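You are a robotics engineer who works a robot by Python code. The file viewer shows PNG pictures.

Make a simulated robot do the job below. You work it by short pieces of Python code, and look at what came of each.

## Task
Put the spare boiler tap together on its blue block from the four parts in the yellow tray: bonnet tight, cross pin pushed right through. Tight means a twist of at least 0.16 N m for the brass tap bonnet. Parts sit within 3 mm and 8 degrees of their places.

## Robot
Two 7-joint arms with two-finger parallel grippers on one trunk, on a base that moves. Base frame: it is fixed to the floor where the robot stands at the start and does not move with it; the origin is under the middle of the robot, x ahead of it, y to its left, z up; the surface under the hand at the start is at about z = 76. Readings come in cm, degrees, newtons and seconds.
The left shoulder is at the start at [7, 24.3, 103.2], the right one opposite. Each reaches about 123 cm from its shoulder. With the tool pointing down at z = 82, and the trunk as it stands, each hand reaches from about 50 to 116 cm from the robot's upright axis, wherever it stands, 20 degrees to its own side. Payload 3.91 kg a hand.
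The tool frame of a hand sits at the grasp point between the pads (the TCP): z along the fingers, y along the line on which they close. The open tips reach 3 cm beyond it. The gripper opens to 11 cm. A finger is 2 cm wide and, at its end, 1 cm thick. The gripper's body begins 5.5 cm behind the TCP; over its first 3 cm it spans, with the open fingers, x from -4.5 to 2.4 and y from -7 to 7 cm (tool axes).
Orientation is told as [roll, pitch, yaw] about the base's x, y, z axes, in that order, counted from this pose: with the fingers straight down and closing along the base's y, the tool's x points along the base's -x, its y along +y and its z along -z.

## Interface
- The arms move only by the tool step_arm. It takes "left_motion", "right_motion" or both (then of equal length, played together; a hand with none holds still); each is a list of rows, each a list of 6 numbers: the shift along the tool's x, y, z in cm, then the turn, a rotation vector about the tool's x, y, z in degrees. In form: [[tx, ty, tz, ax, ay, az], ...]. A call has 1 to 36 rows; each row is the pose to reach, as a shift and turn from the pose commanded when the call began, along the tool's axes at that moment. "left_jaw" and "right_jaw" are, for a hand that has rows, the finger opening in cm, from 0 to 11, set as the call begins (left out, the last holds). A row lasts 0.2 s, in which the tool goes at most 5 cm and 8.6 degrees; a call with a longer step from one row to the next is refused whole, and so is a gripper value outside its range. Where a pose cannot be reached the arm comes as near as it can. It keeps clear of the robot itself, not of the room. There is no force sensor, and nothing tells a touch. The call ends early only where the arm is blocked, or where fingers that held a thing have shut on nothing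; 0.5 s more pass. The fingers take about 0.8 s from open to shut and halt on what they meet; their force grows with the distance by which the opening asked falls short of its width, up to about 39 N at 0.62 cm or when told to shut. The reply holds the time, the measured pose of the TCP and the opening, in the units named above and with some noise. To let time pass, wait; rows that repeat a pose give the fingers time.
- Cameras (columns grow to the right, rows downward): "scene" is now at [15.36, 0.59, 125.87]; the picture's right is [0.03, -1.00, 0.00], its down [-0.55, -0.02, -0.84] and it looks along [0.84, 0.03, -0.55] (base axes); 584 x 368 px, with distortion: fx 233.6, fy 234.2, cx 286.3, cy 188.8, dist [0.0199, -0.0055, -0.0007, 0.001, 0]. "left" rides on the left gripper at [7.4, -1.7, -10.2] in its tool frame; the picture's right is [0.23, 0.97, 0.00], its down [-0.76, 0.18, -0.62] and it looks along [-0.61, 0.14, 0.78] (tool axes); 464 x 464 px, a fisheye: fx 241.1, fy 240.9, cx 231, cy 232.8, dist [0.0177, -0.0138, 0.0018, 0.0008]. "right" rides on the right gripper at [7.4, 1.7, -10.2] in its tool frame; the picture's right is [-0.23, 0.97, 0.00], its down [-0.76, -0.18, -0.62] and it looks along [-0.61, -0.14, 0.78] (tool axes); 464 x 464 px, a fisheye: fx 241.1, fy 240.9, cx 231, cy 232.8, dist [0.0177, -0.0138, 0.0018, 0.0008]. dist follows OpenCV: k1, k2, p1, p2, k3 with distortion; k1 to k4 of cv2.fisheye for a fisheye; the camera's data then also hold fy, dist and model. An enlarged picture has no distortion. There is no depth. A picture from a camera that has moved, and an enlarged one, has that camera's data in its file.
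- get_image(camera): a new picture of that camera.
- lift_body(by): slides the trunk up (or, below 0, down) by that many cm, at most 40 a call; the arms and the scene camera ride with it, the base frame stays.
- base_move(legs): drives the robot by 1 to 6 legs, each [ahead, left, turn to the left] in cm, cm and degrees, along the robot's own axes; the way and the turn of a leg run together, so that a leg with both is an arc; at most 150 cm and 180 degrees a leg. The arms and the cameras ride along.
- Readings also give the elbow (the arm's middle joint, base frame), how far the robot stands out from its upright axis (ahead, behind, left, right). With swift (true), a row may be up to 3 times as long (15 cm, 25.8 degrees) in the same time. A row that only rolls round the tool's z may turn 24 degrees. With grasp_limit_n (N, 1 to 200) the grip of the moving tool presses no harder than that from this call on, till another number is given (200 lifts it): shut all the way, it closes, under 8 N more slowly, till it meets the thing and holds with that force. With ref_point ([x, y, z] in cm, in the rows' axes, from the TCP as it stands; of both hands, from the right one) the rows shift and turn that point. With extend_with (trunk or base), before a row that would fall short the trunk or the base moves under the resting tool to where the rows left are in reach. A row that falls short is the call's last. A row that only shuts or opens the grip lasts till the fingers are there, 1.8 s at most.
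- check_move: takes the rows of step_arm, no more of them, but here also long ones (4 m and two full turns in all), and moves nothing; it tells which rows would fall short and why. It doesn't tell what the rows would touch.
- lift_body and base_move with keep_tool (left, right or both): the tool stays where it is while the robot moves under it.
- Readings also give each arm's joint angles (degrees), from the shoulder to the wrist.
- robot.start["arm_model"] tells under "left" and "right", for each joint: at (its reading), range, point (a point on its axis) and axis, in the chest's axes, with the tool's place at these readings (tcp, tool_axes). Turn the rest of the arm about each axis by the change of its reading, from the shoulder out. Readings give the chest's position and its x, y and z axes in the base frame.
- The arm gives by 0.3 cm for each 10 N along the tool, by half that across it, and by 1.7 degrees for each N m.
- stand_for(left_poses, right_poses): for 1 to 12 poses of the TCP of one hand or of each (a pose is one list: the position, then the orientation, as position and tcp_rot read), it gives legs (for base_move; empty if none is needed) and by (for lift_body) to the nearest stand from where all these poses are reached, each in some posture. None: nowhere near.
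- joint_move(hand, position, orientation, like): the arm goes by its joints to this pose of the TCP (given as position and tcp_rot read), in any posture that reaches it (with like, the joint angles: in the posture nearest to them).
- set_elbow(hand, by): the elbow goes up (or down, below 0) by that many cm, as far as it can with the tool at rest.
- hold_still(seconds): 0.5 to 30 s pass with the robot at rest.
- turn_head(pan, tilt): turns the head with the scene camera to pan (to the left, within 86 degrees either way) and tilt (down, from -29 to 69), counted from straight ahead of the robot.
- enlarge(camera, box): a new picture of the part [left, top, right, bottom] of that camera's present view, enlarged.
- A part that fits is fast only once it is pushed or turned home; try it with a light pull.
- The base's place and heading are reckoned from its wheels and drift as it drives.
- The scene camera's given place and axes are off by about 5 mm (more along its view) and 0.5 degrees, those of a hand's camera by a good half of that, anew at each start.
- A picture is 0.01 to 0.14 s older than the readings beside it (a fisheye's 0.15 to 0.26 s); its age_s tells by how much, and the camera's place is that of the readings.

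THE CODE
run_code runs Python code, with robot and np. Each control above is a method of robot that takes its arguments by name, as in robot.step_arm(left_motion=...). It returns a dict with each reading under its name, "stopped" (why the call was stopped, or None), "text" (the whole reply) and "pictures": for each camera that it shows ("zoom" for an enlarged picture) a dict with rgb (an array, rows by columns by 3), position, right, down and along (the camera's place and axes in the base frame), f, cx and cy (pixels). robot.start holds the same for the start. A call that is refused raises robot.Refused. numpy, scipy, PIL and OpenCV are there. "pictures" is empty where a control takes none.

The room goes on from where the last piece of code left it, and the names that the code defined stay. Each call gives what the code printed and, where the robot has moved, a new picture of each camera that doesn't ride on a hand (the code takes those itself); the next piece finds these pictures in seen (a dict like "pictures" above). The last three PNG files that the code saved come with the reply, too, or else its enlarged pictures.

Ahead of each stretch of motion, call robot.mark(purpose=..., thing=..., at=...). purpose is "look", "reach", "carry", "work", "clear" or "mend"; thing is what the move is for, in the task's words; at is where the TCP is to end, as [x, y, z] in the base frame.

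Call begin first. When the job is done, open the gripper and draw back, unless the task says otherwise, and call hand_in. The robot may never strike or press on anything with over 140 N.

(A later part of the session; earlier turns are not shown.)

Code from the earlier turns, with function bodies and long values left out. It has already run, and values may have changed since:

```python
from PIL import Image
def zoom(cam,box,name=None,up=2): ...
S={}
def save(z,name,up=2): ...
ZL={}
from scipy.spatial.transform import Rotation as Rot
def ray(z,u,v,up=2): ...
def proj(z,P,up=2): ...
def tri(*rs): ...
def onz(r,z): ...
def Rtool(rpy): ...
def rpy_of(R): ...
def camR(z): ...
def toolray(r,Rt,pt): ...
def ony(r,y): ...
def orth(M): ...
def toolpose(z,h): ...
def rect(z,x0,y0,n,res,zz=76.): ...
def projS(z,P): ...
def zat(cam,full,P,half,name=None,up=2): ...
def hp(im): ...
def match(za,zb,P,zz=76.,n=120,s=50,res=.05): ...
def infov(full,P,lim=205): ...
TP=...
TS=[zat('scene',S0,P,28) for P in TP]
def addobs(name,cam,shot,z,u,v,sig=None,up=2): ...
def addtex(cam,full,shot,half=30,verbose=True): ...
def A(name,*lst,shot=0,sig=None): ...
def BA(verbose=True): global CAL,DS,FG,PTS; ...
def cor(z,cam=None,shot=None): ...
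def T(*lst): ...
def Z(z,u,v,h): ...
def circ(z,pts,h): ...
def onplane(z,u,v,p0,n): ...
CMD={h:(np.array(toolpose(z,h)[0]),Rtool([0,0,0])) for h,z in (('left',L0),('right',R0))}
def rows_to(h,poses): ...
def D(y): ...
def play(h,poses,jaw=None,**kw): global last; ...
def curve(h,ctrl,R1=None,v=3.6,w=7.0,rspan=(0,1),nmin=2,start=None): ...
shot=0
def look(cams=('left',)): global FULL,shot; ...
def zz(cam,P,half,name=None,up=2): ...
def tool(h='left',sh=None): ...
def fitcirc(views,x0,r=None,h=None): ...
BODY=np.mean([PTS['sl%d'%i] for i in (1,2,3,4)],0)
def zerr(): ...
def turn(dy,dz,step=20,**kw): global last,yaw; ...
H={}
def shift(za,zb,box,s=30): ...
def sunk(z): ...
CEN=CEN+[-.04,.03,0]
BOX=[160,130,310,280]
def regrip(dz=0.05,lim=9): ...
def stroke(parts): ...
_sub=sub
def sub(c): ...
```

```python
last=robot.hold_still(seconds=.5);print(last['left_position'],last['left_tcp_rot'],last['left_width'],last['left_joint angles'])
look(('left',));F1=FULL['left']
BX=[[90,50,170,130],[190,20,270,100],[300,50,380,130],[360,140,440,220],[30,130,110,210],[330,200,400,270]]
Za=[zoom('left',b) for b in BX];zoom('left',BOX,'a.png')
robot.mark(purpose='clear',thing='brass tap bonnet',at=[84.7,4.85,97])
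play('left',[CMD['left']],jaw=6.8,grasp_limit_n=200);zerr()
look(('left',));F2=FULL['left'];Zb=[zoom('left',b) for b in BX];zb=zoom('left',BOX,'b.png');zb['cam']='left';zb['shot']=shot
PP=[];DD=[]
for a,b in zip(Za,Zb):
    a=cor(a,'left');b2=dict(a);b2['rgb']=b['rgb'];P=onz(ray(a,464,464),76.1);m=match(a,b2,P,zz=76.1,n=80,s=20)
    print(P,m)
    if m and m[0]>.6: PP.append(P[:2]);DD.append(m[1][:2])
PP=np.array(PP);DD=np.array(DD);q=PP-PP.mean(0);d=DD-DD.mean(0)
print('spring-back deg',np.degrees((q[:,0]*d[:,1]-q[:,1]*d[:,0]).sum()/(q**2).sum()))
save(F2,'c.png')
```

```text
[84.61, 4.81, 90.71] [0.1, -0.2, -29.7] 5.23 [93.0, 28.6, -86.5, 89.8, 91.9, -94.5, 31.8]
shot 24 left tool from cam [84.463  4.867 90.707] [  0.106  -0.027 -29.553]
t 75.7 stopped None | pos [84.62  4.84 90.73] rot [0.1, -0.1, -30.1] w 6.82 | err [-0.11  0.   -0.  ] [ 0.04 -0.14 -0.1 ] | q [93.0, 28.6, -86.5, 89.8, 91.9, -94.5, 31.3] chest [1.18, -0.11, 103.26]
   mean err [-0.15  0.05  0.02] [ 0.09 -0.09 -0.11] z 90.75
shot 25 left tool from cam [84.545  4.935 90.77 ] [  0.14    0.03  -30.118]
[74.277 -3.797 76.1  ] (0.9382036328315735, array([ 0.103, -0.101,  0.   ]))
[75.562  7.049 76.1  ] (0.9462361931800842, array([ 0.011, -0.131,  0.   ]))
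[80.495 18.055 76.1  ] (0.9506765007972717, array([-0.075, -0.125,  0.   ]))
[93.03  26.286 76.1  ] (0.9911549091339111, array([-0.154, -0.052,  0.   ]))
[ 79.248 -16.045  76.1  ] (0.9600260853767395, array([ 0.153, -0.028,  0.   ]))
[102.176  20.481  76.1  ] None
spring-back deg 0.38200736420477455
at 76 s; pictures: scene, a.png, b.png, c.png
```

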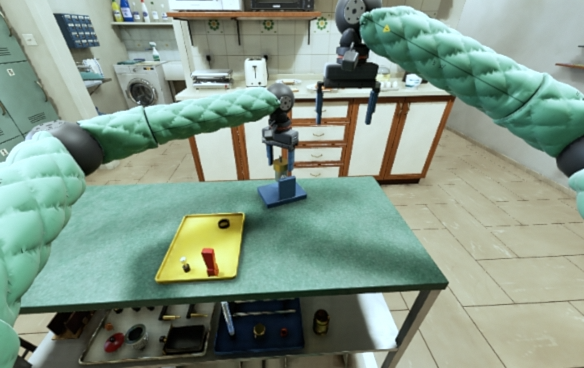

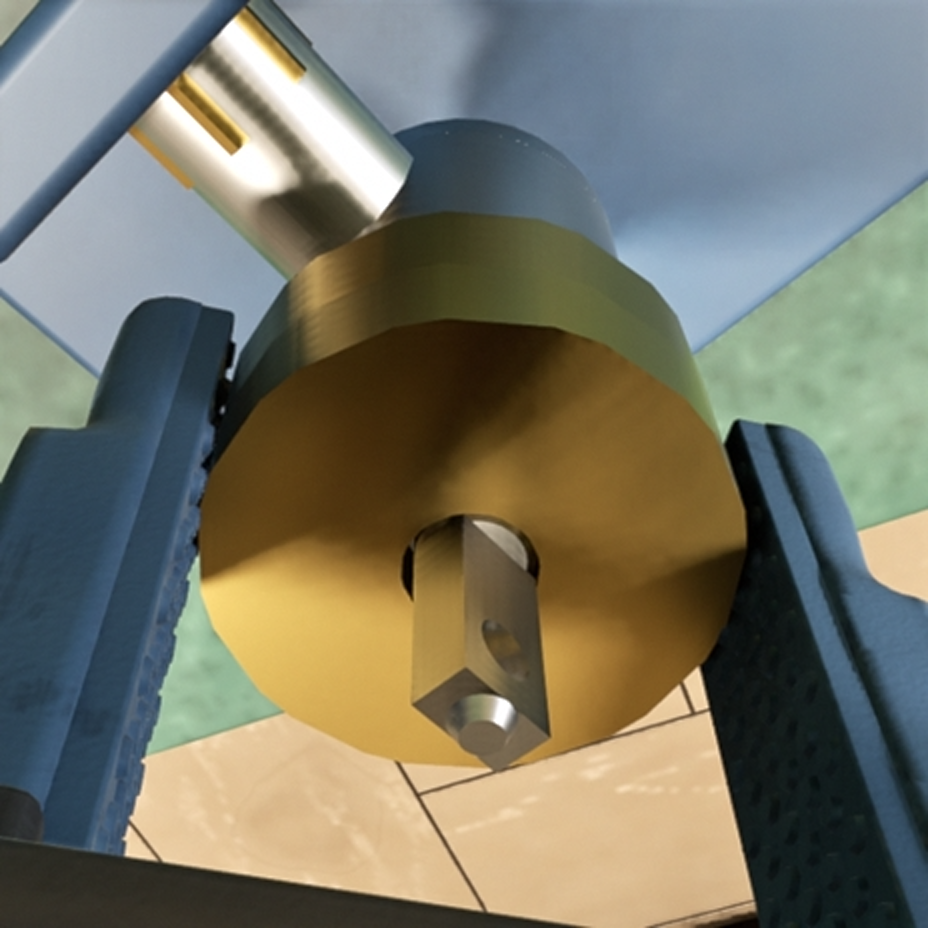

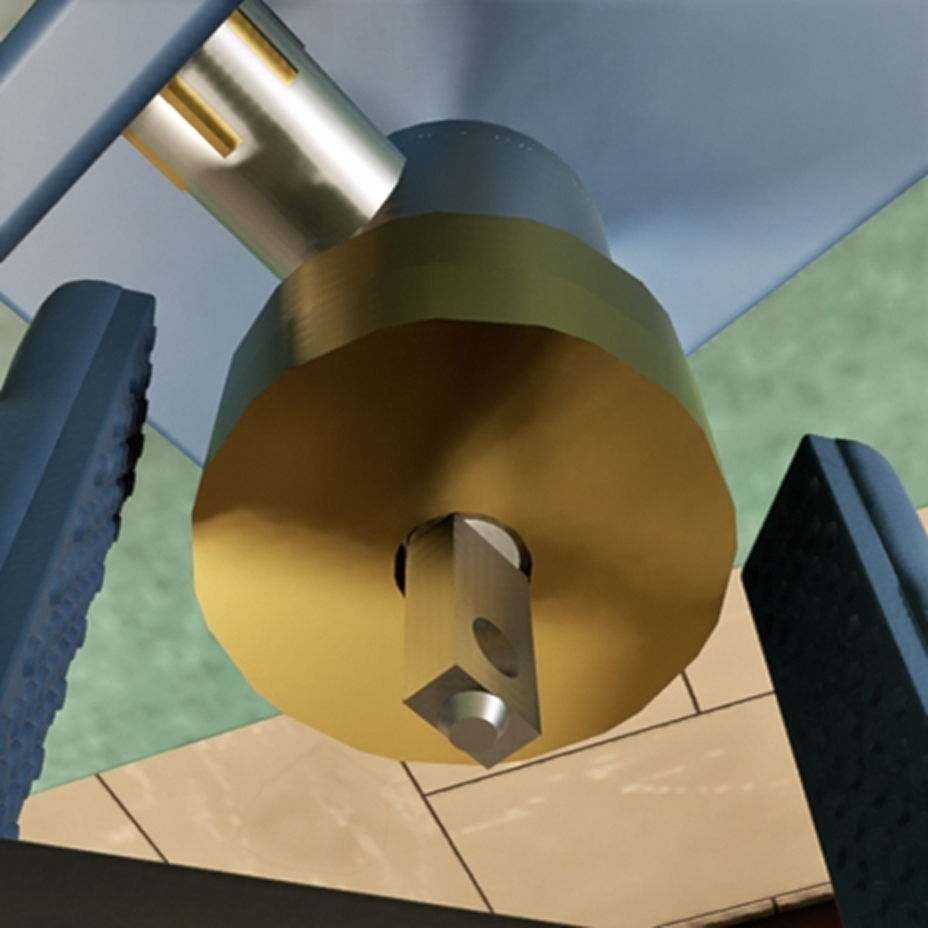

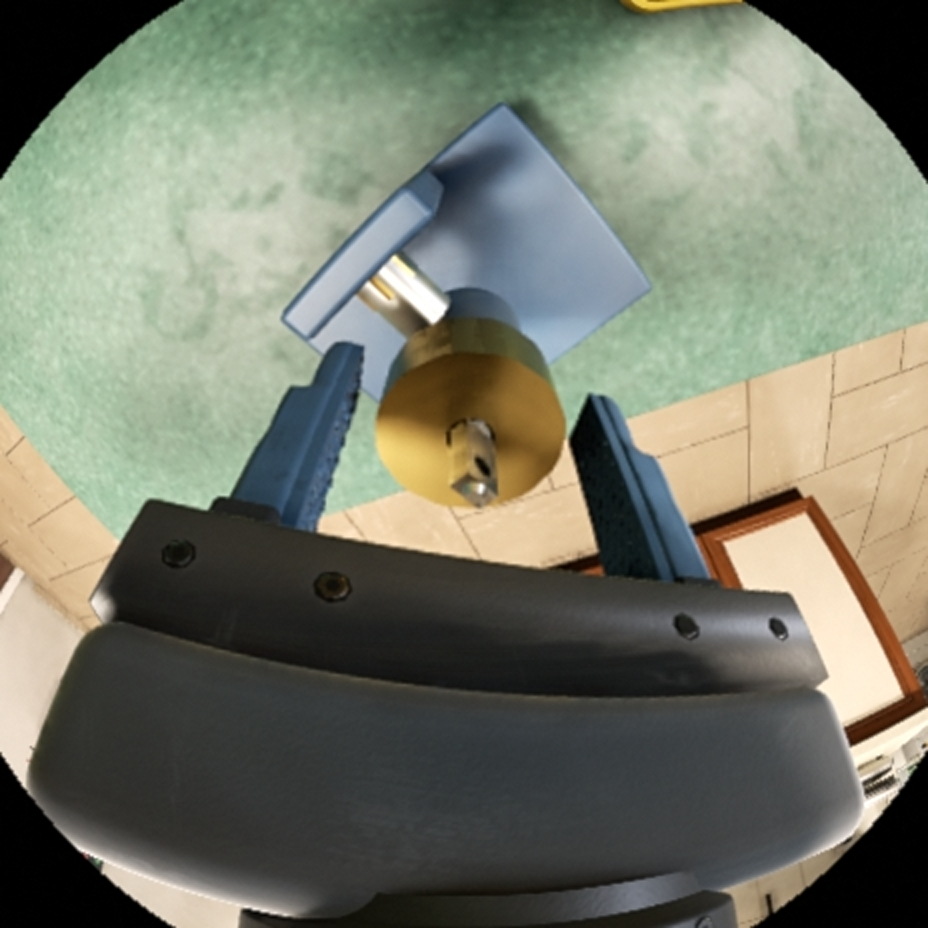

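```python
V=[(394,324),(444,318),(543,326),(590,343),(675,398),(736,518),(736,560),(708,640),(192,513),(197,590),(208,626),(258,694),(363,752),(250,400),(303,364)]
c,e=fitcirc([(zb,V)],[84.6,4.9,89.9,2.643],r=2.643);print(c,e)
P=np.array([Z(zb,*v,c[2]) for v in V])-c[:3];print((np.degrees(np.arctan2(P[:,1],P[:,0]))%30).round(1))
pt,Rt=toolpose(F2,'left');print(c[:3]-pt,Rt.T@(c[:3]-pt))
for hb in (92.2,92.3):
    Q=np.array([Z(zb,*p,hb) for p in ((403,702),(457,665),(541,733),(489,769))]);print(Q,Q.mean(0),np.linalg.norm(Q-np.roll(Q,1,0),axis=1))
    d=Q[2]+Q[3]-Q[0]-Q[1];print(np.degrees(np.arctan2(d[1],d[0]))+90)
```

```text
[84.66   4.803 89.907  2.643] 0.022
[26.5 17.2 28.7 19.1 28.2 26.1 15.5 23.7 28.4 18.2 28.  19.8 19.5 28.8 15.7]
[ 0.114 -0.132 -0.863] [-0.166 -0.059  0.863]
[[84.213  4.376 92.2  ]
 [83.963  4.915 92.2  ]
 [84.885  5.381 92.2  ]
 [85.161  4.849 92.2  ]] [84.556  4.88  92.2  ] [1.06  0.594 1.034 0.6  ]
116.66799896660049
[[84.13   4.404 92.3  ]
 [83.883  4.937 92.3  ]
 [84.795  5.398 92.3  ]
 [85.067  4.872 92.3  ]] [84.469  4.903 92.3  ] [1.048 0.587 1.021 0.592]
116.66799896660075
at 76 s; pictures: none, as the robot has not moved
```

```python
robot.mark(purpose='work',thing='brass tap bonnet',at=[84.65,4.8,90.75])
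CEN=CEN+[.08,-.11,0];yaw=-22.;p=CEN+[0,0,CMD['left'][0][2]]
play('left',[(p,D(yaw))],jaw=5.7)
play('left',[(p,D(yaw))],jaw=0,grasp_limit_n=20);zerr()
turn(-7,0,step=2);zerr()
look(('left',));sunk(zz('scene',BODY+[0,0,1],20,'a.png'));z1=zoom('left',BOX,'b.png')
```

```text
t 76.4 stopped None | pos [84.62  4.78 90.6 ] rot [0.1, 0.0, -22.2] w 5.73 | err [-0.19  0.05 -0.13] [ 0.09 -0.04 -0.2 ] | q [92.9, 28.3, -86.3, 89.4, 91.8, -94.8, 39.0] chest [1.18, -0.12, 103.26]
t 77.5 stopped None | pos [84.62  4.81 90.65] rot [0.2, 0.0, -22.2] w 5.11 | err [-0.19  0.08 -0.08] [ 0.19 -0.08 -0.2 ] | q [92.9, 28.3, -86.3, 89.4, 91.9, -94.9, 39.0] chest [1.16, -0.1, 103.26]
   mean err [-0.14 -0.01  0.01] [ 0.15  0.04 -0.29] z 90.74
t 78.9 None yaw -29.0 [84.66  4.79 90.63] [0.1, -0.4, -28.0] w 5.22 q7 33.3
   mean err [-0.09  0.05 -0.  ] [-0.07 -0.34  1.  ] z 90.73
shot 26 left tool from cam [84.774  4.764 90.827] [  0.09   -0.263 -27.995]
wall [-0.9  7.6] 0.99 bonnet [ 2.4 32.8] 0.97 sunk cm 0.514
at 79 s; pictures: scene, a.png, b.png
```

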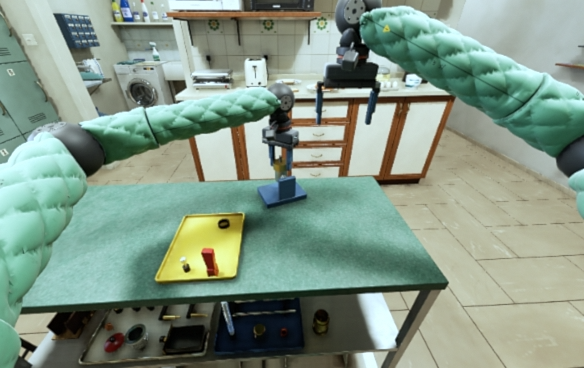

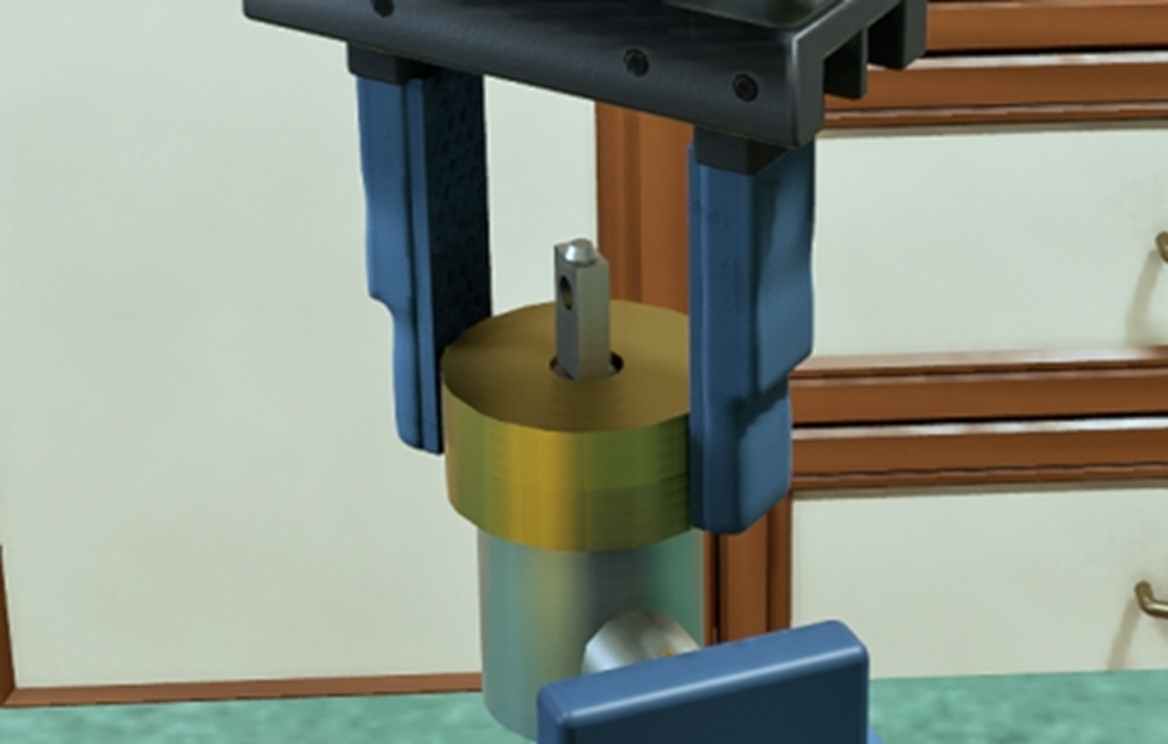

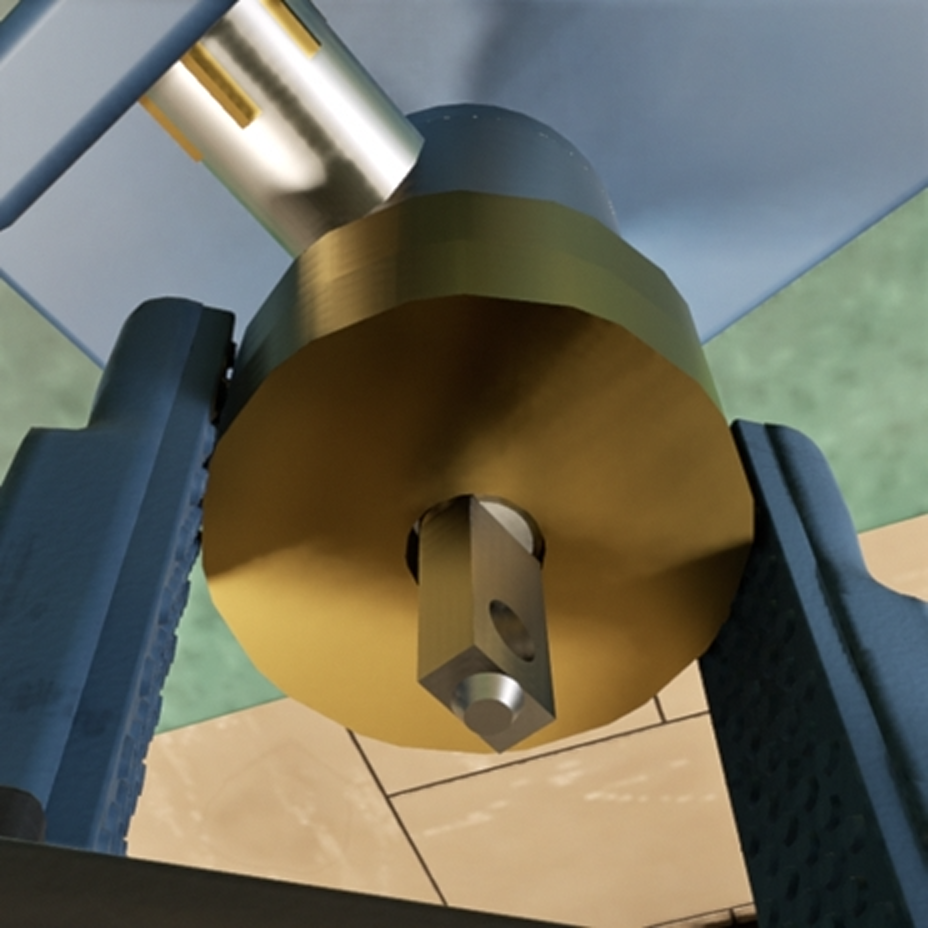

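```python
p=CMD['left'][0];lx,ly=50.08,19.36
P=curve('left',[p+[0,0,11],p+[0,0,14],[lx,ly,102],[lx,ly,96],[lx,ly,84.6]],D(-92.2),rspan=(.08,.85))
t=robot.check_move(left_motion=rows_to('left',P))['text'];print(t)
assert 'every row' in t
robot.mark(purpose='clear',thing='brass tap bonnet',at=[84.7,4.8,98])
play('left',[CMD['left']],jaw=6.8,grasp_limit_n=200);zerr()
robot.mark(purpose='reach',thing='red tap lever',at=[lx,ly,84.6])
play('left',P+[P[-1]])
look(('left',))
z1=zz('left',[50,19.4,81],60,'a.png');z2=zz('scene',[50,19.4,81],26,'b.png');z3=zz('left',[51.1,26.4,79.5],25,'c.png')
```

```text
every row is in reach
t 79.5 stopped None | pos [84.68  4.85 90.64] rot [0.0, -0.2, -28.9] w 6.81 | err [-0.13  0.12 -0.09] [-0.1  -0.18  0.1 ] | q [92.6, 28.4, -86.0, 89.5, 91.5, -94.8, 32.3] chest [1.19, -0.11, 103.25]
   mean err [-0.13  0.12 -0.08] [-0.1  -0.13  0.15] z 90.65
t 84.2 stopped None | pos [49.86 19.53 84.54] rot [0.2, -0.1, -92.0] w 6.81 | err [-0.22  0.17 -0.06] [-0.11 -0.2   0.2 ] | q [85.4, 58.3, -83.4, 140.7, 89.8, -93.4, -9.8] chest [0.89, 0.04, 102.9]
shot 27 left tool from cam [49.798 19.357 84.672] [  0.267  -0.034 -91.993]
at 84 s; pictures: scene, a.png, b.png, c.png
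```

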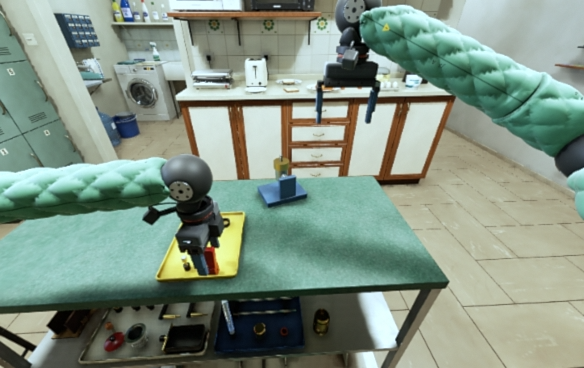

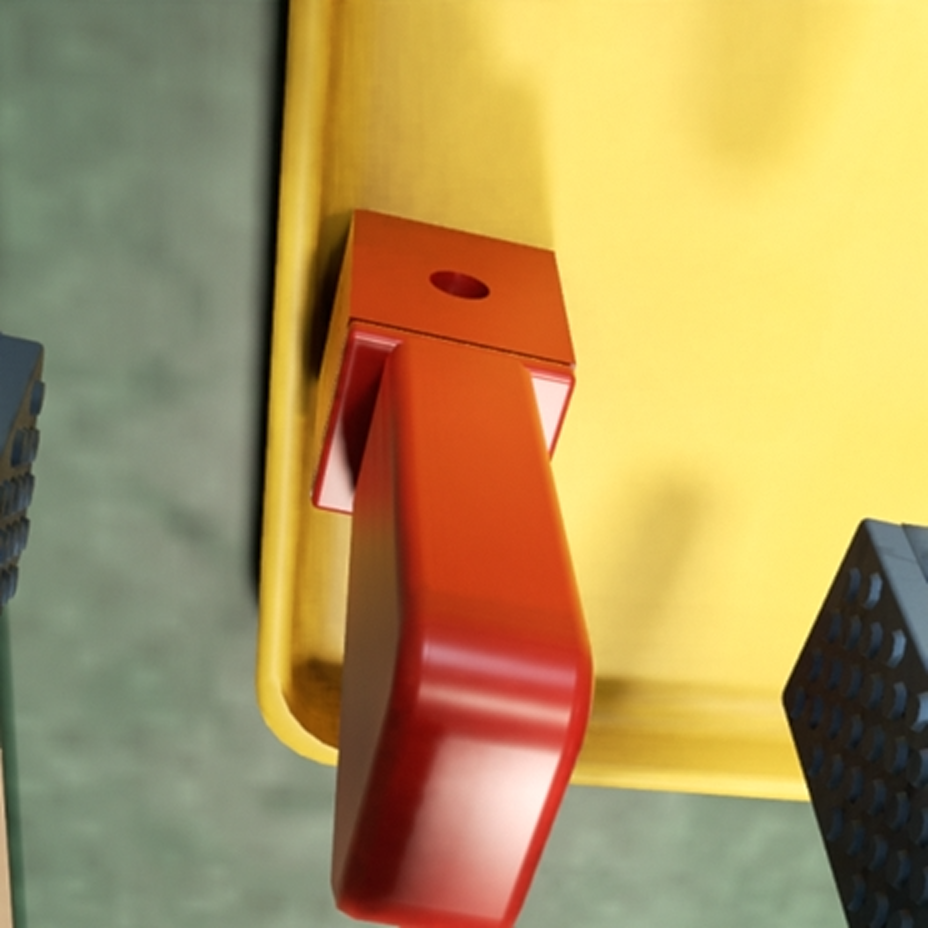

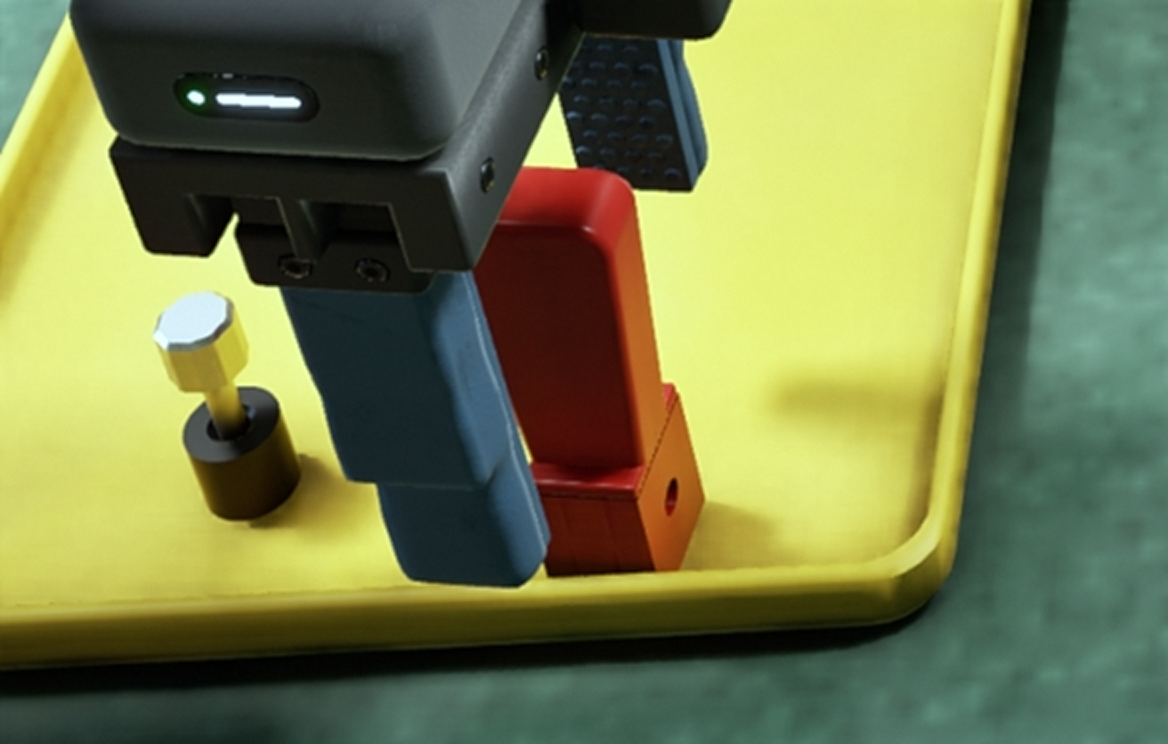

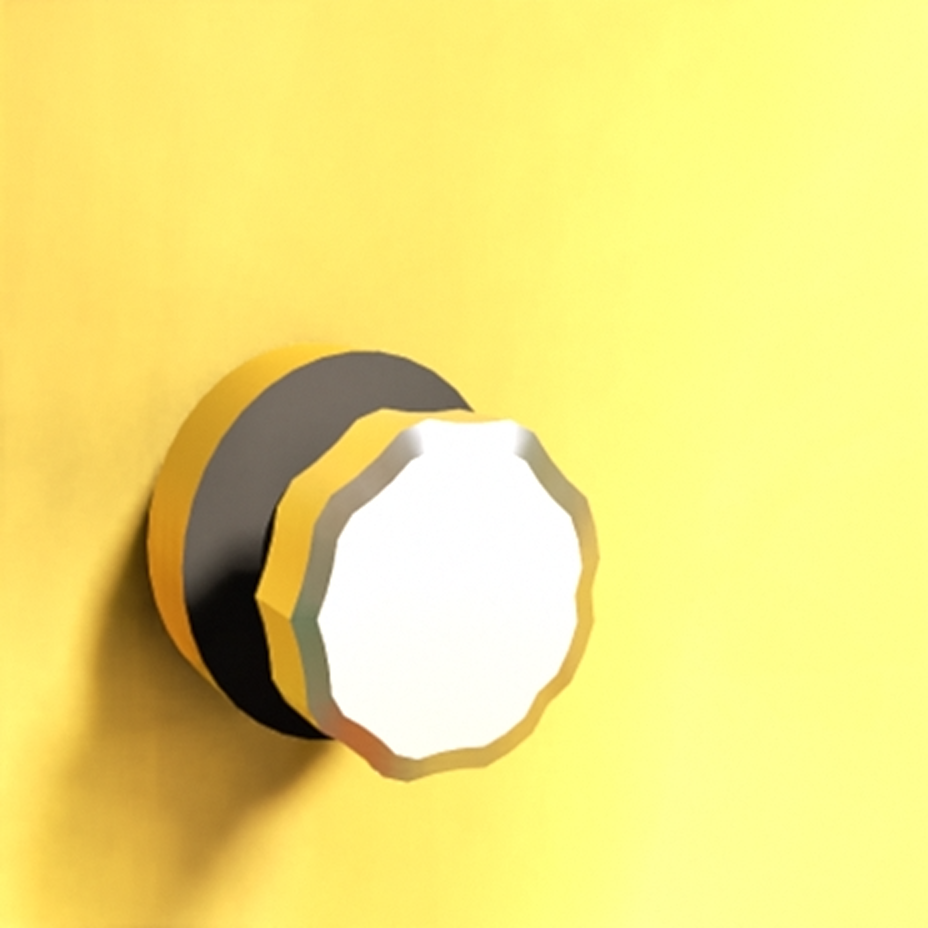

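```python
l=ZL['lev2'];ZP=z3
for n,a,b in (('lv0',(286,208),(355,209)),('lv1',(322,461),(554,252)),('lv2',(146,76),(348,319)),('lv3',(189,356),(576,365))):
    A(n,('left',l,*a),sig=.0007);A(n,('left',z1,*b),shot=shot,sig=.0007)
A('lv2',('scene',S['lev'],648,543),sig=.0007)
A('pintop',('left',z3,450,600),('scene',z2,195,320),shot=shot,sig=.001)
addtex('left',FULL['left'],shot)
BA()
pt,Rt=tool();print(pt,rpy_of(Rt))
for n in ('lv0','lv1','lv2','lv3'): print(n,Rt.T@(PTS[n]-pt))
n=np.cross(PTS['lv1']-PTS['lv0'],PTS['lv2']-PTS['lv0'])
print('hole',[onplane(z1,*p,PTS['lv0'],n) for p in ((459.5,285),(429,279),(490,291))])
print('pin',fitcirc([(z3,[(293,620),(313,520),(427,419),(515,420),(600,556),(573,682),(487,767),(407,782),(307,718)])],[51,26.4,80.65,.65],h=80.65),fitcirc([(z3,[(183,590),(220,445),(300,365),(380,351),(450,385),(230,697)])],[51,26.4,78.05,.8],h=78.05))
Image.new('RGB',(8,8)).save('a.png')
```

```text
left [(0, 0.54, [-1.38, -0.59]), (2, 0.93, [-1.23, -0.43])]
cost 40.30871658477251
{'scene': array([ 0.566,  0.762, -0.728, -0.273, -0.617, -0.114]), 'left': array([-0.376, -0.142,  0.251, -0.025,  0.07 , -0.066]), 'right': array([-0.021, -0.033, -0.169,  0.128,  0.1  , -0.354])}
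fg [ 5.57   2.989  0.969 76.115]
{'bontop': array([60.78 , 25.028, 78.923]), 'lv0': array([48.886, 20.281, 76.547]), 'lv1': array([51.064, 20.241, 76.565]), 'lv2': array([48.869, 20.27 , 79.338]), 'lv3': array([51.058, 20.25 , 79.383]), 'pintop': array([51.024, 26.344, 80.762]), 'sc0': array([67.258, 22.014, 85.095]), 'sc1': array([67.36 , 20.951, 85.129]), 'sc2': array([67.977, 21.008, 85.093]), 'sc3': array([67.864, 22.084, 85.104]), 'sl1': array([84.092,  6.599, 88.8  ]), 'sl2': array([83.485,  6.288, 88.819]), 'sl3': array([85.697,  3.435, 88.794]), 'sl4': array([85.083,  3.119, 88.811]), 'stemtip': array([67.602, 21.508, 85.319]), 'tip2': array([84.565,  4.934, 92.395])}
big []
[49.831 19.498 84.632] [  0.271   0.026 -91.978]
lv0 [ 0.746 -1.01   8.08 ]
lv1 [0.781 1.168 8.074]
lv2 [ 0.735 -1.013  5.29 ]
lv3 [0.792 1.176 5.255]
hole [array([49.976, 20.255, 78.   ]), array([49.663, 20.26 , 78.01 ]), array([50.29 , 20.249, 77.991])]
pin (array([51.029, 26.319, 80.65 ,  0.66 ]), np.float64(0.017)) (array([51.025, 26.333, 78.05 ,  0.798]), np.float64(0.009))
at 84 s; pictures: a.png
```

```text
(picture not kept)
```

```python
p,R=CMD['left'];p=p+R@np.array([-.2,.08,0]);R=D(-91.5)
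play('left',[(p,R)],jaw=2.4)
play('left',[(p,R)],jaw=0)
assert 1.0<last['left_width']<1.7
robot.mark(purpose='carry',thing='red tap lever',at=[84.57,4.9,98.0])
x,y=84.70,4.85
P=curve('left',[p+[0,0,9],p+[2,-1,17],[76,8.5,104.5],[x,y,103],[x,y,101.1]],D(-63.4),rspan=(.1,.95),v=3.4)
play('left',P+[P[-1]])
look(('left','right'))
z1=zz('left',[84.57,4.9,92.5],42,'a.png');z2=zz('scene',[84.57,4.9,92.5],18,'b.png')
```

```text
t 85.1 stopped None | pos [50.1  19.32 84.58] rot [0.0, 0.3, -91.7] w 2.45 | err [-0.05  0.16 -0.02] [ 0.3  -0.01 -0.2 ] | q [85.4, 57.8, -83.4, 140.4, 89.8, -93.8, -9.2] chest [0.89, 0.04, 102.9]
t 85.7 stopped None | pos [50.1  19.31 84.56] rot [0.1, 0.4, -91.7] w 1.3 | err [-0.05  0.15 -0.04] [ 0.4  -0.11 -0.2 ] | q [85.4, 57.8, -83.4, 140.4, 89.8, -93.8, -9.2] chest [0.88, 0.04, 102.9]
t 90.0 stopped None | pos [ 84.56   4.9  101.1 ] rot [0.1, 0.2, -63.4] w 1.3 | err [-0.14  0.05  0.  ] [ 0.22  0.   -0.  ] | q [97.7, 27.1, -81.8, 86.8, 95.7, -102.0, -2.7] chest [0.98, -0.09, 102.98]
shot 28 right tool from cam [ 72.997 -11.758 109.558] [-0.054  0.186  0.012]
shot 28 left tool from cam [ 84.637   4.809 101.231] [  0.119   0.407 -63.464]
at 90 s; pictures: scene, a.png, b.png
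```

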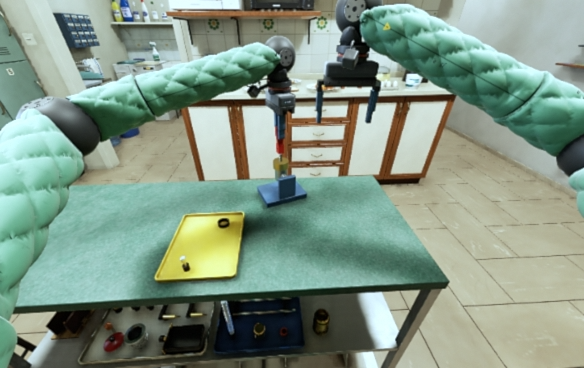

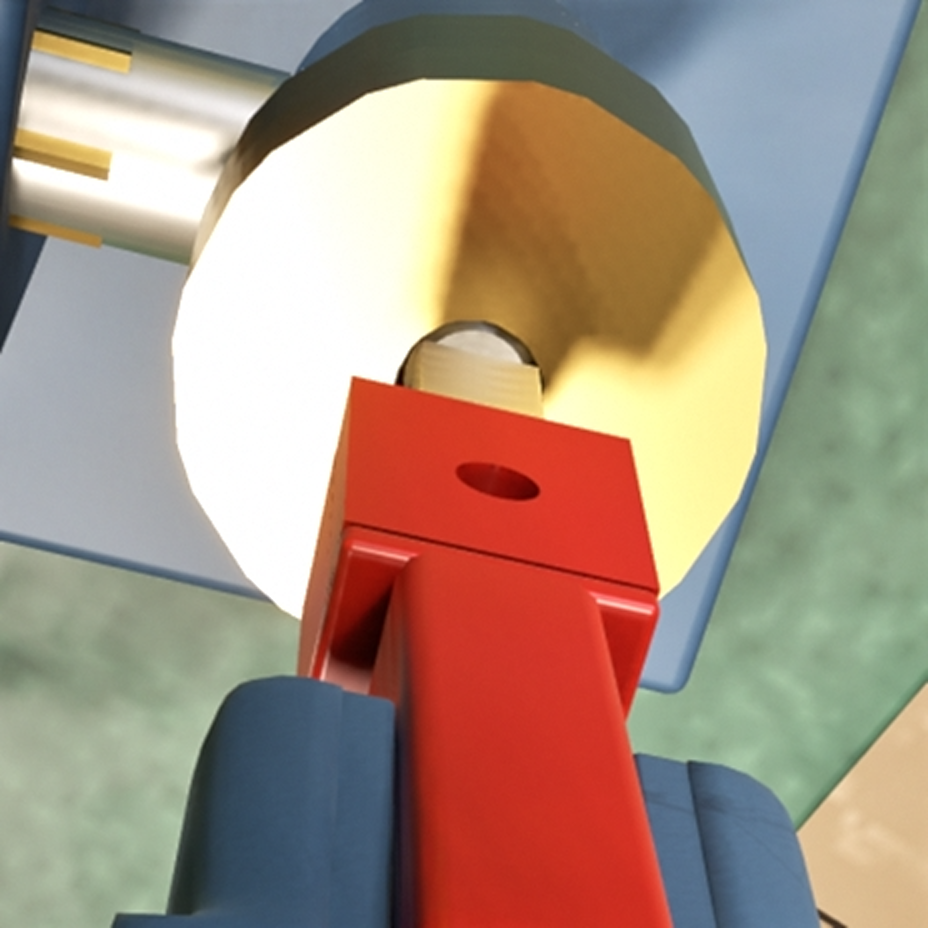

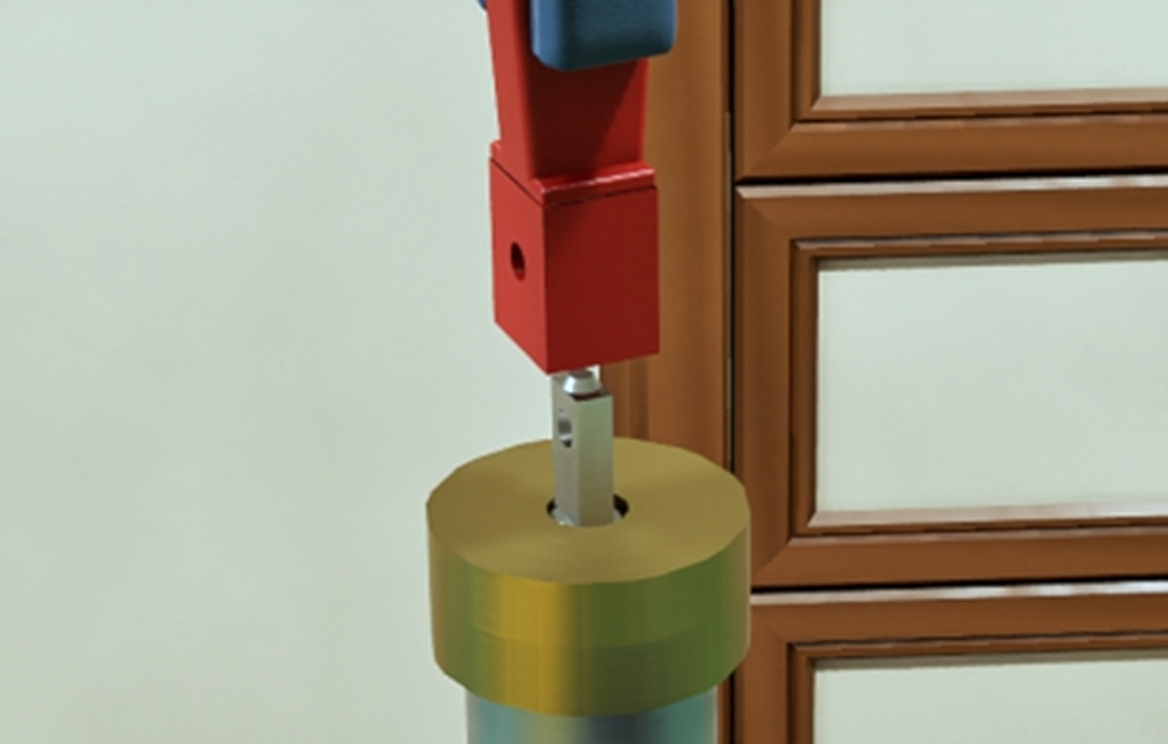

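```python
for n,a,b in (('h0',(351,376),(549,373)),('h1',(630,438),(495,322)),('h2',(344,521),(545,208)),('h3',(659,593),(490,159)),('hh',(497.5,481.5),(518,259))):
    A(n,('left',z1,*a),('scene',z2,*b),shot=shot,sig=.0006)
addtex('left',FULL['left'],shot)
def addtexS():
    for i in (4,5,8,9,10,17):
        z=zz('scene',TP[i],28);m=match(TS[i],z,TP[i])
        if m and m[0]>.5: addobs('t%d'%i,'scene',shot,z,*proj(z,TP[i]+m[1])[0],sig=.0005)
addtexS();BA(False)
pt,Rt=tool();print(pt,rpy_of(Rt))
for n in ('h0','h1','h2','h3','hh'): print(n,PTS[n],Rt.T@(PTS[n]-pt))
e=PTS['h1']-PTS['h0']+PTS['h3']-PTS['h2'];e/=np.linalg.norm(e);up=PTS['h2']+PTS['h3']-PTS['h0']-PTS['h1'];up/=np.linalg.norm(up);n=np.cross(up,e)
print('normal yaw',np.degrees(np.arctan2(n[1],n[0])),'up',up)
print('third corner',Z(z2,659,352,PTS['h0'][2])-PTS['h0'])
LC=(PTS['h0']+PTS['h1'])/2-.96*n;print('lever bottom centre',LC)
c,er=fitcirc([(z1,[(425,80),(533,82),(588,98),(677,157),(759,296),(767,349),(757,457),(172,347),(180,294),(177,449),(195,497),(273,150),(368,93)]),(z2,[(426,505),(749,508),(590,584),(620,436)])],[84.6,4.9,89.9,2.643],r=2.643);print('bonnet',c,er)
print('bar base',Z(z1,423,341,c[2]+.0),Z(z1,540,367,c[2]+.0))
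print('stem tip (scene)',onplane(z2,581,374,c[:3],np.array([1,0,0])))
Image.new('RGB',(8,8)).save('a.png')
```

```text
left [(2, 0.67, [-1.84, 0.45]), (5, 0.89, [-1.74, 0.45]), (7, 0.95, [-1.66, 0.52]), (8, 0.79, [-1.76, 0.65]), (9, 0.71, [-1.93, 0.56]), (17, 0.92, [-1.98, 0.62])]
[ 84.591   4.773 101.195] [  0.039   0.34  -63.484]
h0 [83.094  5.241 93.138] [ 1.039 -1.136  8.062]
h1 [85.051  6.233 93.1  ] [1.053 1.058 8.101]
h2 [83.109  5.241 95.902] [ 1.048 -1.12   5.298]
h3 [85.074  6.207 95.883] [1.036 1.069 5.318]
hh [84.068  5.746 94.633] [ 1.065 -0.038  6.568]
normal yaw 116.53124829177109 up [ 0.007 -0.005  1.   ]
third corner [ 0.816 -1.675  0.   ]
lever bottom centre [84.501  4.878 93.112]
bonnet [84.635  4.871 90.016  2.643] 0.066
bar base [84.011  5.004 90.016] [84.953  5.491 90.016]
stem tip (scene) [84.635  4.864 92.396]
at 90 s; pictures: a.png
```

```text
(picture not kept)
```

```python
x,y=84.70+.156,4.85-.044;R=D(-63.3)
play('left',[([x,y,z],R) for z in (101.0,100.75,100.45,100.15,99.85)]);e,a=zerr()
if e[2]<.25:
    play('left',[([x,y,z],R) for z in (99.45,99.0,98.6,98.25,98.0,97.85,97.85)]);zerr()
look(('left','right'))
z1=zz('left',[84.57,4.9,91],45,'a.png');z2=zz('scene',[84.57,4.9,92.5],18,'b.png')
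```

```text
t 91.3 stopped None | pos [84.7   4.9  99.93] rot [0.1, 0.2, -63.6] w 1.3 | err [-0.16  0.09  0.08] [ 0.22 -0.   -0.3 ] | q [96.9, 27.2, -81.9, 87.1, 95.0, -101.4, -2.8] chest [0.98, -0.09, 102.98]
   mean err [-0.22  0.04  0.08] [ 0.37  0.04 -0.26] z 99.93
t 92.8 stopped None | pos [84.65  4.98 97.98] rot [0.2, 0.0, -63.5] w 1.3 | err [-0.21  0.17  0.13] [ 0.09 -0.18 -0.2 ] | q [96.1, 27.6, -82.9, 87.6, 94.4, -99.9, -2.8] chest [1.11, -0.13, 103.02]
   mean err [-0.2   0.08  0.18] [ 0.15 -0.11 -0.2 ] z 98.03
shot 29 right tool from cam [ 72.962 -11.767 109.571] [-0.049  0.161  0.017]
shot 29 left tool from cam [84.663  4.789 98.082] [  0.134   0.174 -63.508]
at 93 s; pictures: scene, a.png, b.png
```

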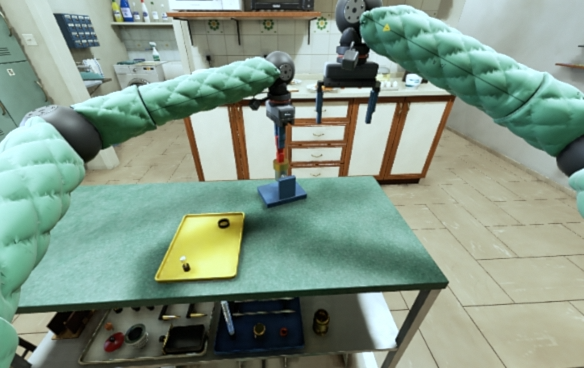

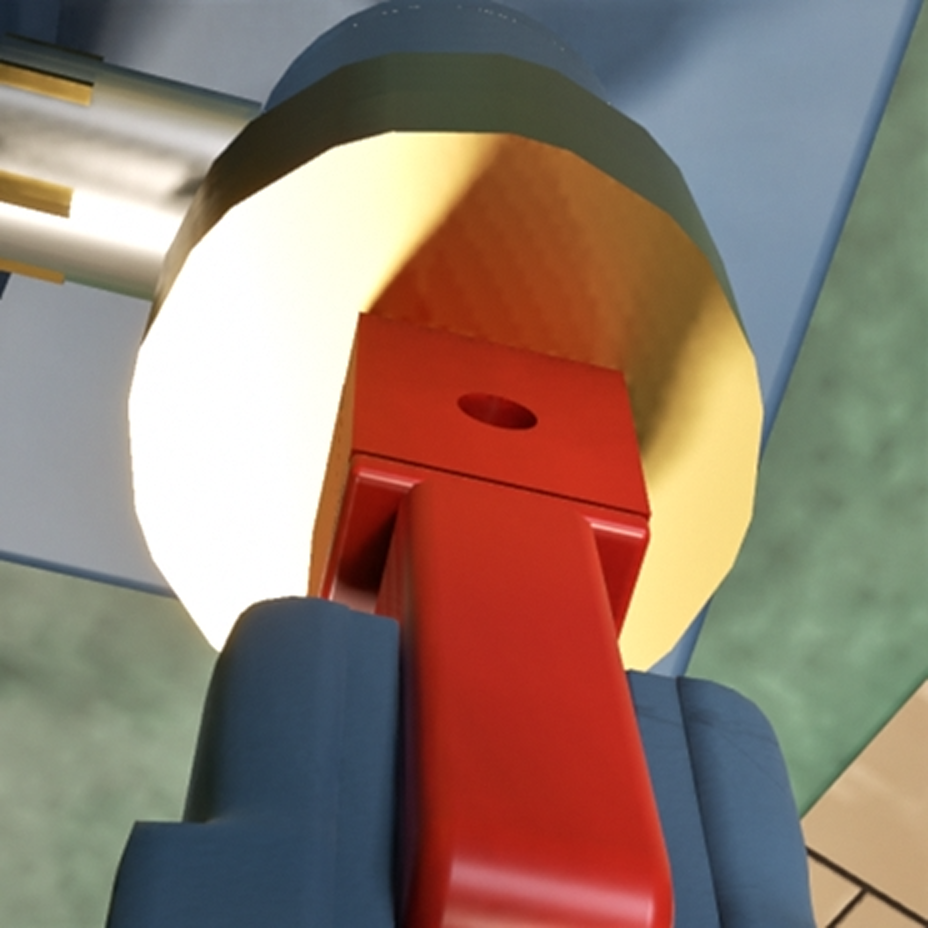

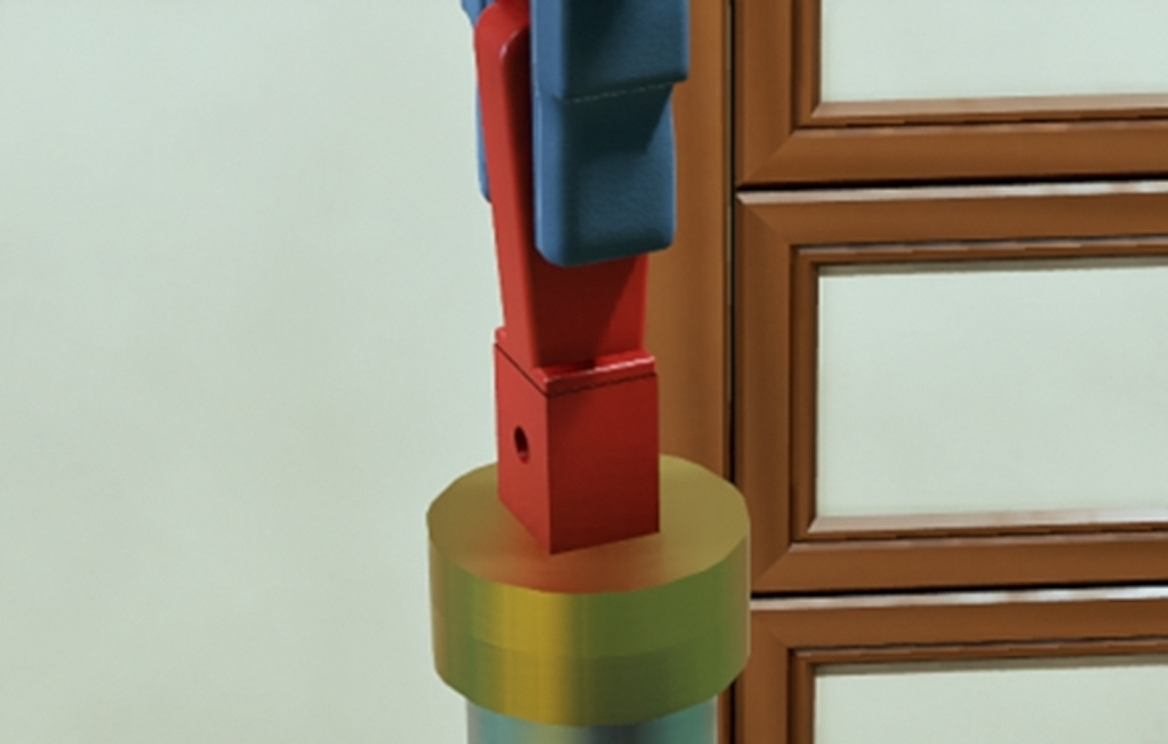

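```python
M=robot.start['arm_model']['left'];CH=np.array(last['chest position']);CA=np.array(last['chest axes']).T
def fk(q):
    Rr=np.eye(3);t=np.zeros(3);el=None
    for i in range(7):
        a=np.array(M['axis'][i]);a/=np.linalg.norm(a);pp=np.array(M['point'][i])
        if i==3: el=Rr@pp+t
        Ri=Rot.from_rotvec(a*np.radians(q[i]-M['at'][i])).as_matrix();t=t+Rr@(pp-Ri@pp);Rr=Rr@Ri
    return CH+CA@(Rr@np.array(M['tcp'])+t)-[0,0,.6],orth(CA@Rr@np.array(M['tool_axes']).T),CH+CA@el
def ikstep(q,p,R):
    q=np.array(q,float)
    def err(q):
        a,b,_=fk(q);return np.r_[p-a,Rot.from_matrix(R@b.T).as_rotvec()*30]
    for _ in range(6):
        e=err(q);J=np.stack([(e-err(q+np.eye(7)[i]*.01))/.01 for i in range(7)],1)
        q+=J.T@np.linalg.solve(J@J.T+1e-5*np.eye(6),e)
    return q
print(fk(last['left_joint angles'])[0],last['left_position'])
def Ry(a): return Rot.from_rotvec([0,a,0],degrees=True).as_matrix()
dI=np.array([np.cos(np.radians(-63.3)),np.sin(np.radians(-63.3)),0]);HOLE=np.array([84.14,5.76,91.5]);PIN=np.array([51.03,26.33,79.55])
def Rins(upx):
    xx=np.array([0,0,upx*1.]);return np.stack([xx,np.cross(dI,xx),dI],1)
for name,psi,upx,al in (('down0',-63,-1,0),('down0b',-80,-1,0),('up0',60,1,0),('up30',60,1,30),('up30n',-180,1,30),('up0n',-180,1,0),('down10',-63,-1,-10)):
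    Rp=D(psi)@Ry(-al);Ri=Rins(upx)@Ry(-al);g=np.array([0,0,3.1])
    pp=PIN-Rp@g;pi=HOLE-Ri@g
    P1=curve('left',[CMD['left'][0]+[0,0,8],pp+[0,0,22],pp+[0,0,10],pp],Rp)
    P2=curve('left',[pp+[0,0,10],pp+[2,0,16],pi-14*dI,pi-4*dI],Ri,start=P1[-1],rspan=(.12,.9))
    P3=curve('left',[pi],start=P2[-1])
    q=last['left_joint angles'];Q=[]
    for p_,R_ in P1+P2+P3: q=ikstep(q,p_,R_);Q.append(q)
    Q=np.array(Q);print(name,Ri[:,2],'pick',Q[len(P1)-1].round(),'ins',Q[-1].round(),'min|q6|',np.abs(Q[:,5]).min().round(),'maxstep',np.abs(np.diff(Q,axis=0)).max().round(),'elbow',fk(q)[2].round())
    print('    ',robot.check_move(left_motion=rows_to('left',P1[2::3]+[P1[-1]]+P2[1::2]+P3))['text'])
```

```text
[83.865  4.705 98.211] [84.65, 4.98, 97.98]
down0 [ 0.449 -0.893  0.   ] pick [ 84.  67. -85. 139.  88. -91.   8.] ins [ 60.  49. -62. 107. 124. -14. -51.] min|q6| 14.0 maxstep 11.0 elbow [41. 62. 85.]
     every row is in reach
down0b [ 0.449 -0.893  0.   ] pick [ 84.  67. -84. 139.  88. -92.  -9.] ins [ 60.  49. -63. 107. 126. -14. -52.] min|q6| 14.0 maxstep 8.0 elbow [41. 63. 86.]
     every row is in reach
up0 [ 0.449 -0.893  0.   ] pick [ 90.  67. -92. 139.  89. -89. 131.] ins [ 66.  50. -71. 107. 143. -11. 113.] min|q6| 11.0 maxstep 8.0 elbow [42. 63. 89.]
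     every row is in reach
up30 [ 0.389 -0.774 -0.5  ] pick [  90.   56.  -96.  144.   69. -112.  146.] ins [ 77.  48. -74. 106.  93. -39. 169.] min|q6| 39.0 maxstep 9.0 elbow [45. 62. 96.]
     left hand would fall short: row 6, 7, 17, 18, 19, 20 (row 6: joint 4 at its end (1 is at the shoulder); short by 2.9 cm and 7.0 degrees; another posture of the arm reaches the last pose; with extend_with the robot looks for a place from which the rows are in reach)
up30n [ 0.389 -0.774 -0.5  ] pick [  71.   60.  -72.  125.  111. -109. -111.] ins [  63.   43.  -53.  106.   85.  -52. -191.] min|q6| 51.0 maxstep 7.0 elbow [45. 59. 86.]
     left hand would fall short: row 15, 16, 17, 18, 19, 20 (row 15: joint 7 at its end (1 is at the shoulder); short by 0.7 cm and 3.0 degrees; another posture of the arm reaches the last pose; with extend_with the robot looks for a place from which the rows are in reach)
up0n [ 0.449 -0.893  0.   ] pick [  79.   67.  -79.  139.   88.  -93. -109.] ins [  57.   48.  -59.  107.  119.  -16. -227.] min|q6| 14.0 maxstep 23.0 elbow [41. 62. 84.]
     every row is in reach
down10 [ 0.442 -0.88  -0.174] pick [  87.   62.  -88.  136.   90. -100.   11.] ins [ 69.  50. -71. 107. 107. -19. -29.] min|q6| 19.0 maxstep 8.0 elbow [42. 63. 91.]
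     every row is in reach
at 93 s; pictures: scene
```

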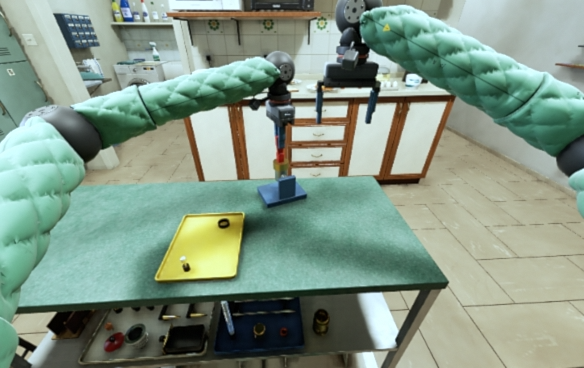

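```python
p=CMD['left'][0];px,py=51.15,26.26
P=curve('left',[p+[0,0,8],p+[0,0,11],[px,py,104],[px,py,94],[px,py,82.72]],D(75),rspan=(.1,.95),w=8.2)
print(len(P),[(np.round(a-p,2).tolist()) for a,_ in P[:5]])
robot.mark(purpose='clear',thing='red tap lever',at=[84.7,4.8,103])
play('left',[CMD['left']],jaw=3.8)
robot.mark(purpose='reach',thing='cross pin',at=[51.03,26.33,82.7])
play('left',P+[P[-1]])
look(('left','right'))
z1=zz('left',[51.03,26.33,79.5],40,'a.png');z2=zz('scene',[51.03,26.33,80],16,'b.png');z3=zz('scene',[84.57,4.9,92.5],18,'c.png')
```

```text
23 [[-0.01, 0.01, 1.37], [-0.49, 0.31, 4.05], [-2.76, 1.76, 6.26], [-5.71, 3.63, 6.97], [-8.6, 5.48, 7.02]]
t 93.4 stopped None | pos [84.73  4.93 97.84] rot [0.0, 0.4, -63.5] w 3.82 | err [-0.13  0.12 -0.01] [ 0.36  0.18 -0.2 ] | q [96.0, 27.5, -83.0, 87.6, 94.3, -99.9, -2.7] chest [1.14, -0.07, 103.14]
t 99.0 stopped None | pos [51.39 26.18 82.69] rot [-0.1, 0.1, 74.9] w 3.82 | err [ 0.24 -0.08 -0.03] [-0.12 -0.07 -0.1 ] | q [96.0, 66.6, -98.0, 139.2, 89.1, -86.4, 147.3] chest [0.83, 0.16, 103.07]
shot 30 right tool from cam [ 73.011 -11.56  109.588] [-0.105  0.275 -0.013]
shot 30 left tool from cam [51.276 26.178 82.835] [-0.189  0.074 74.84 ]
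at 99 s; pictures: scene, a.png, b.png, c.png
```

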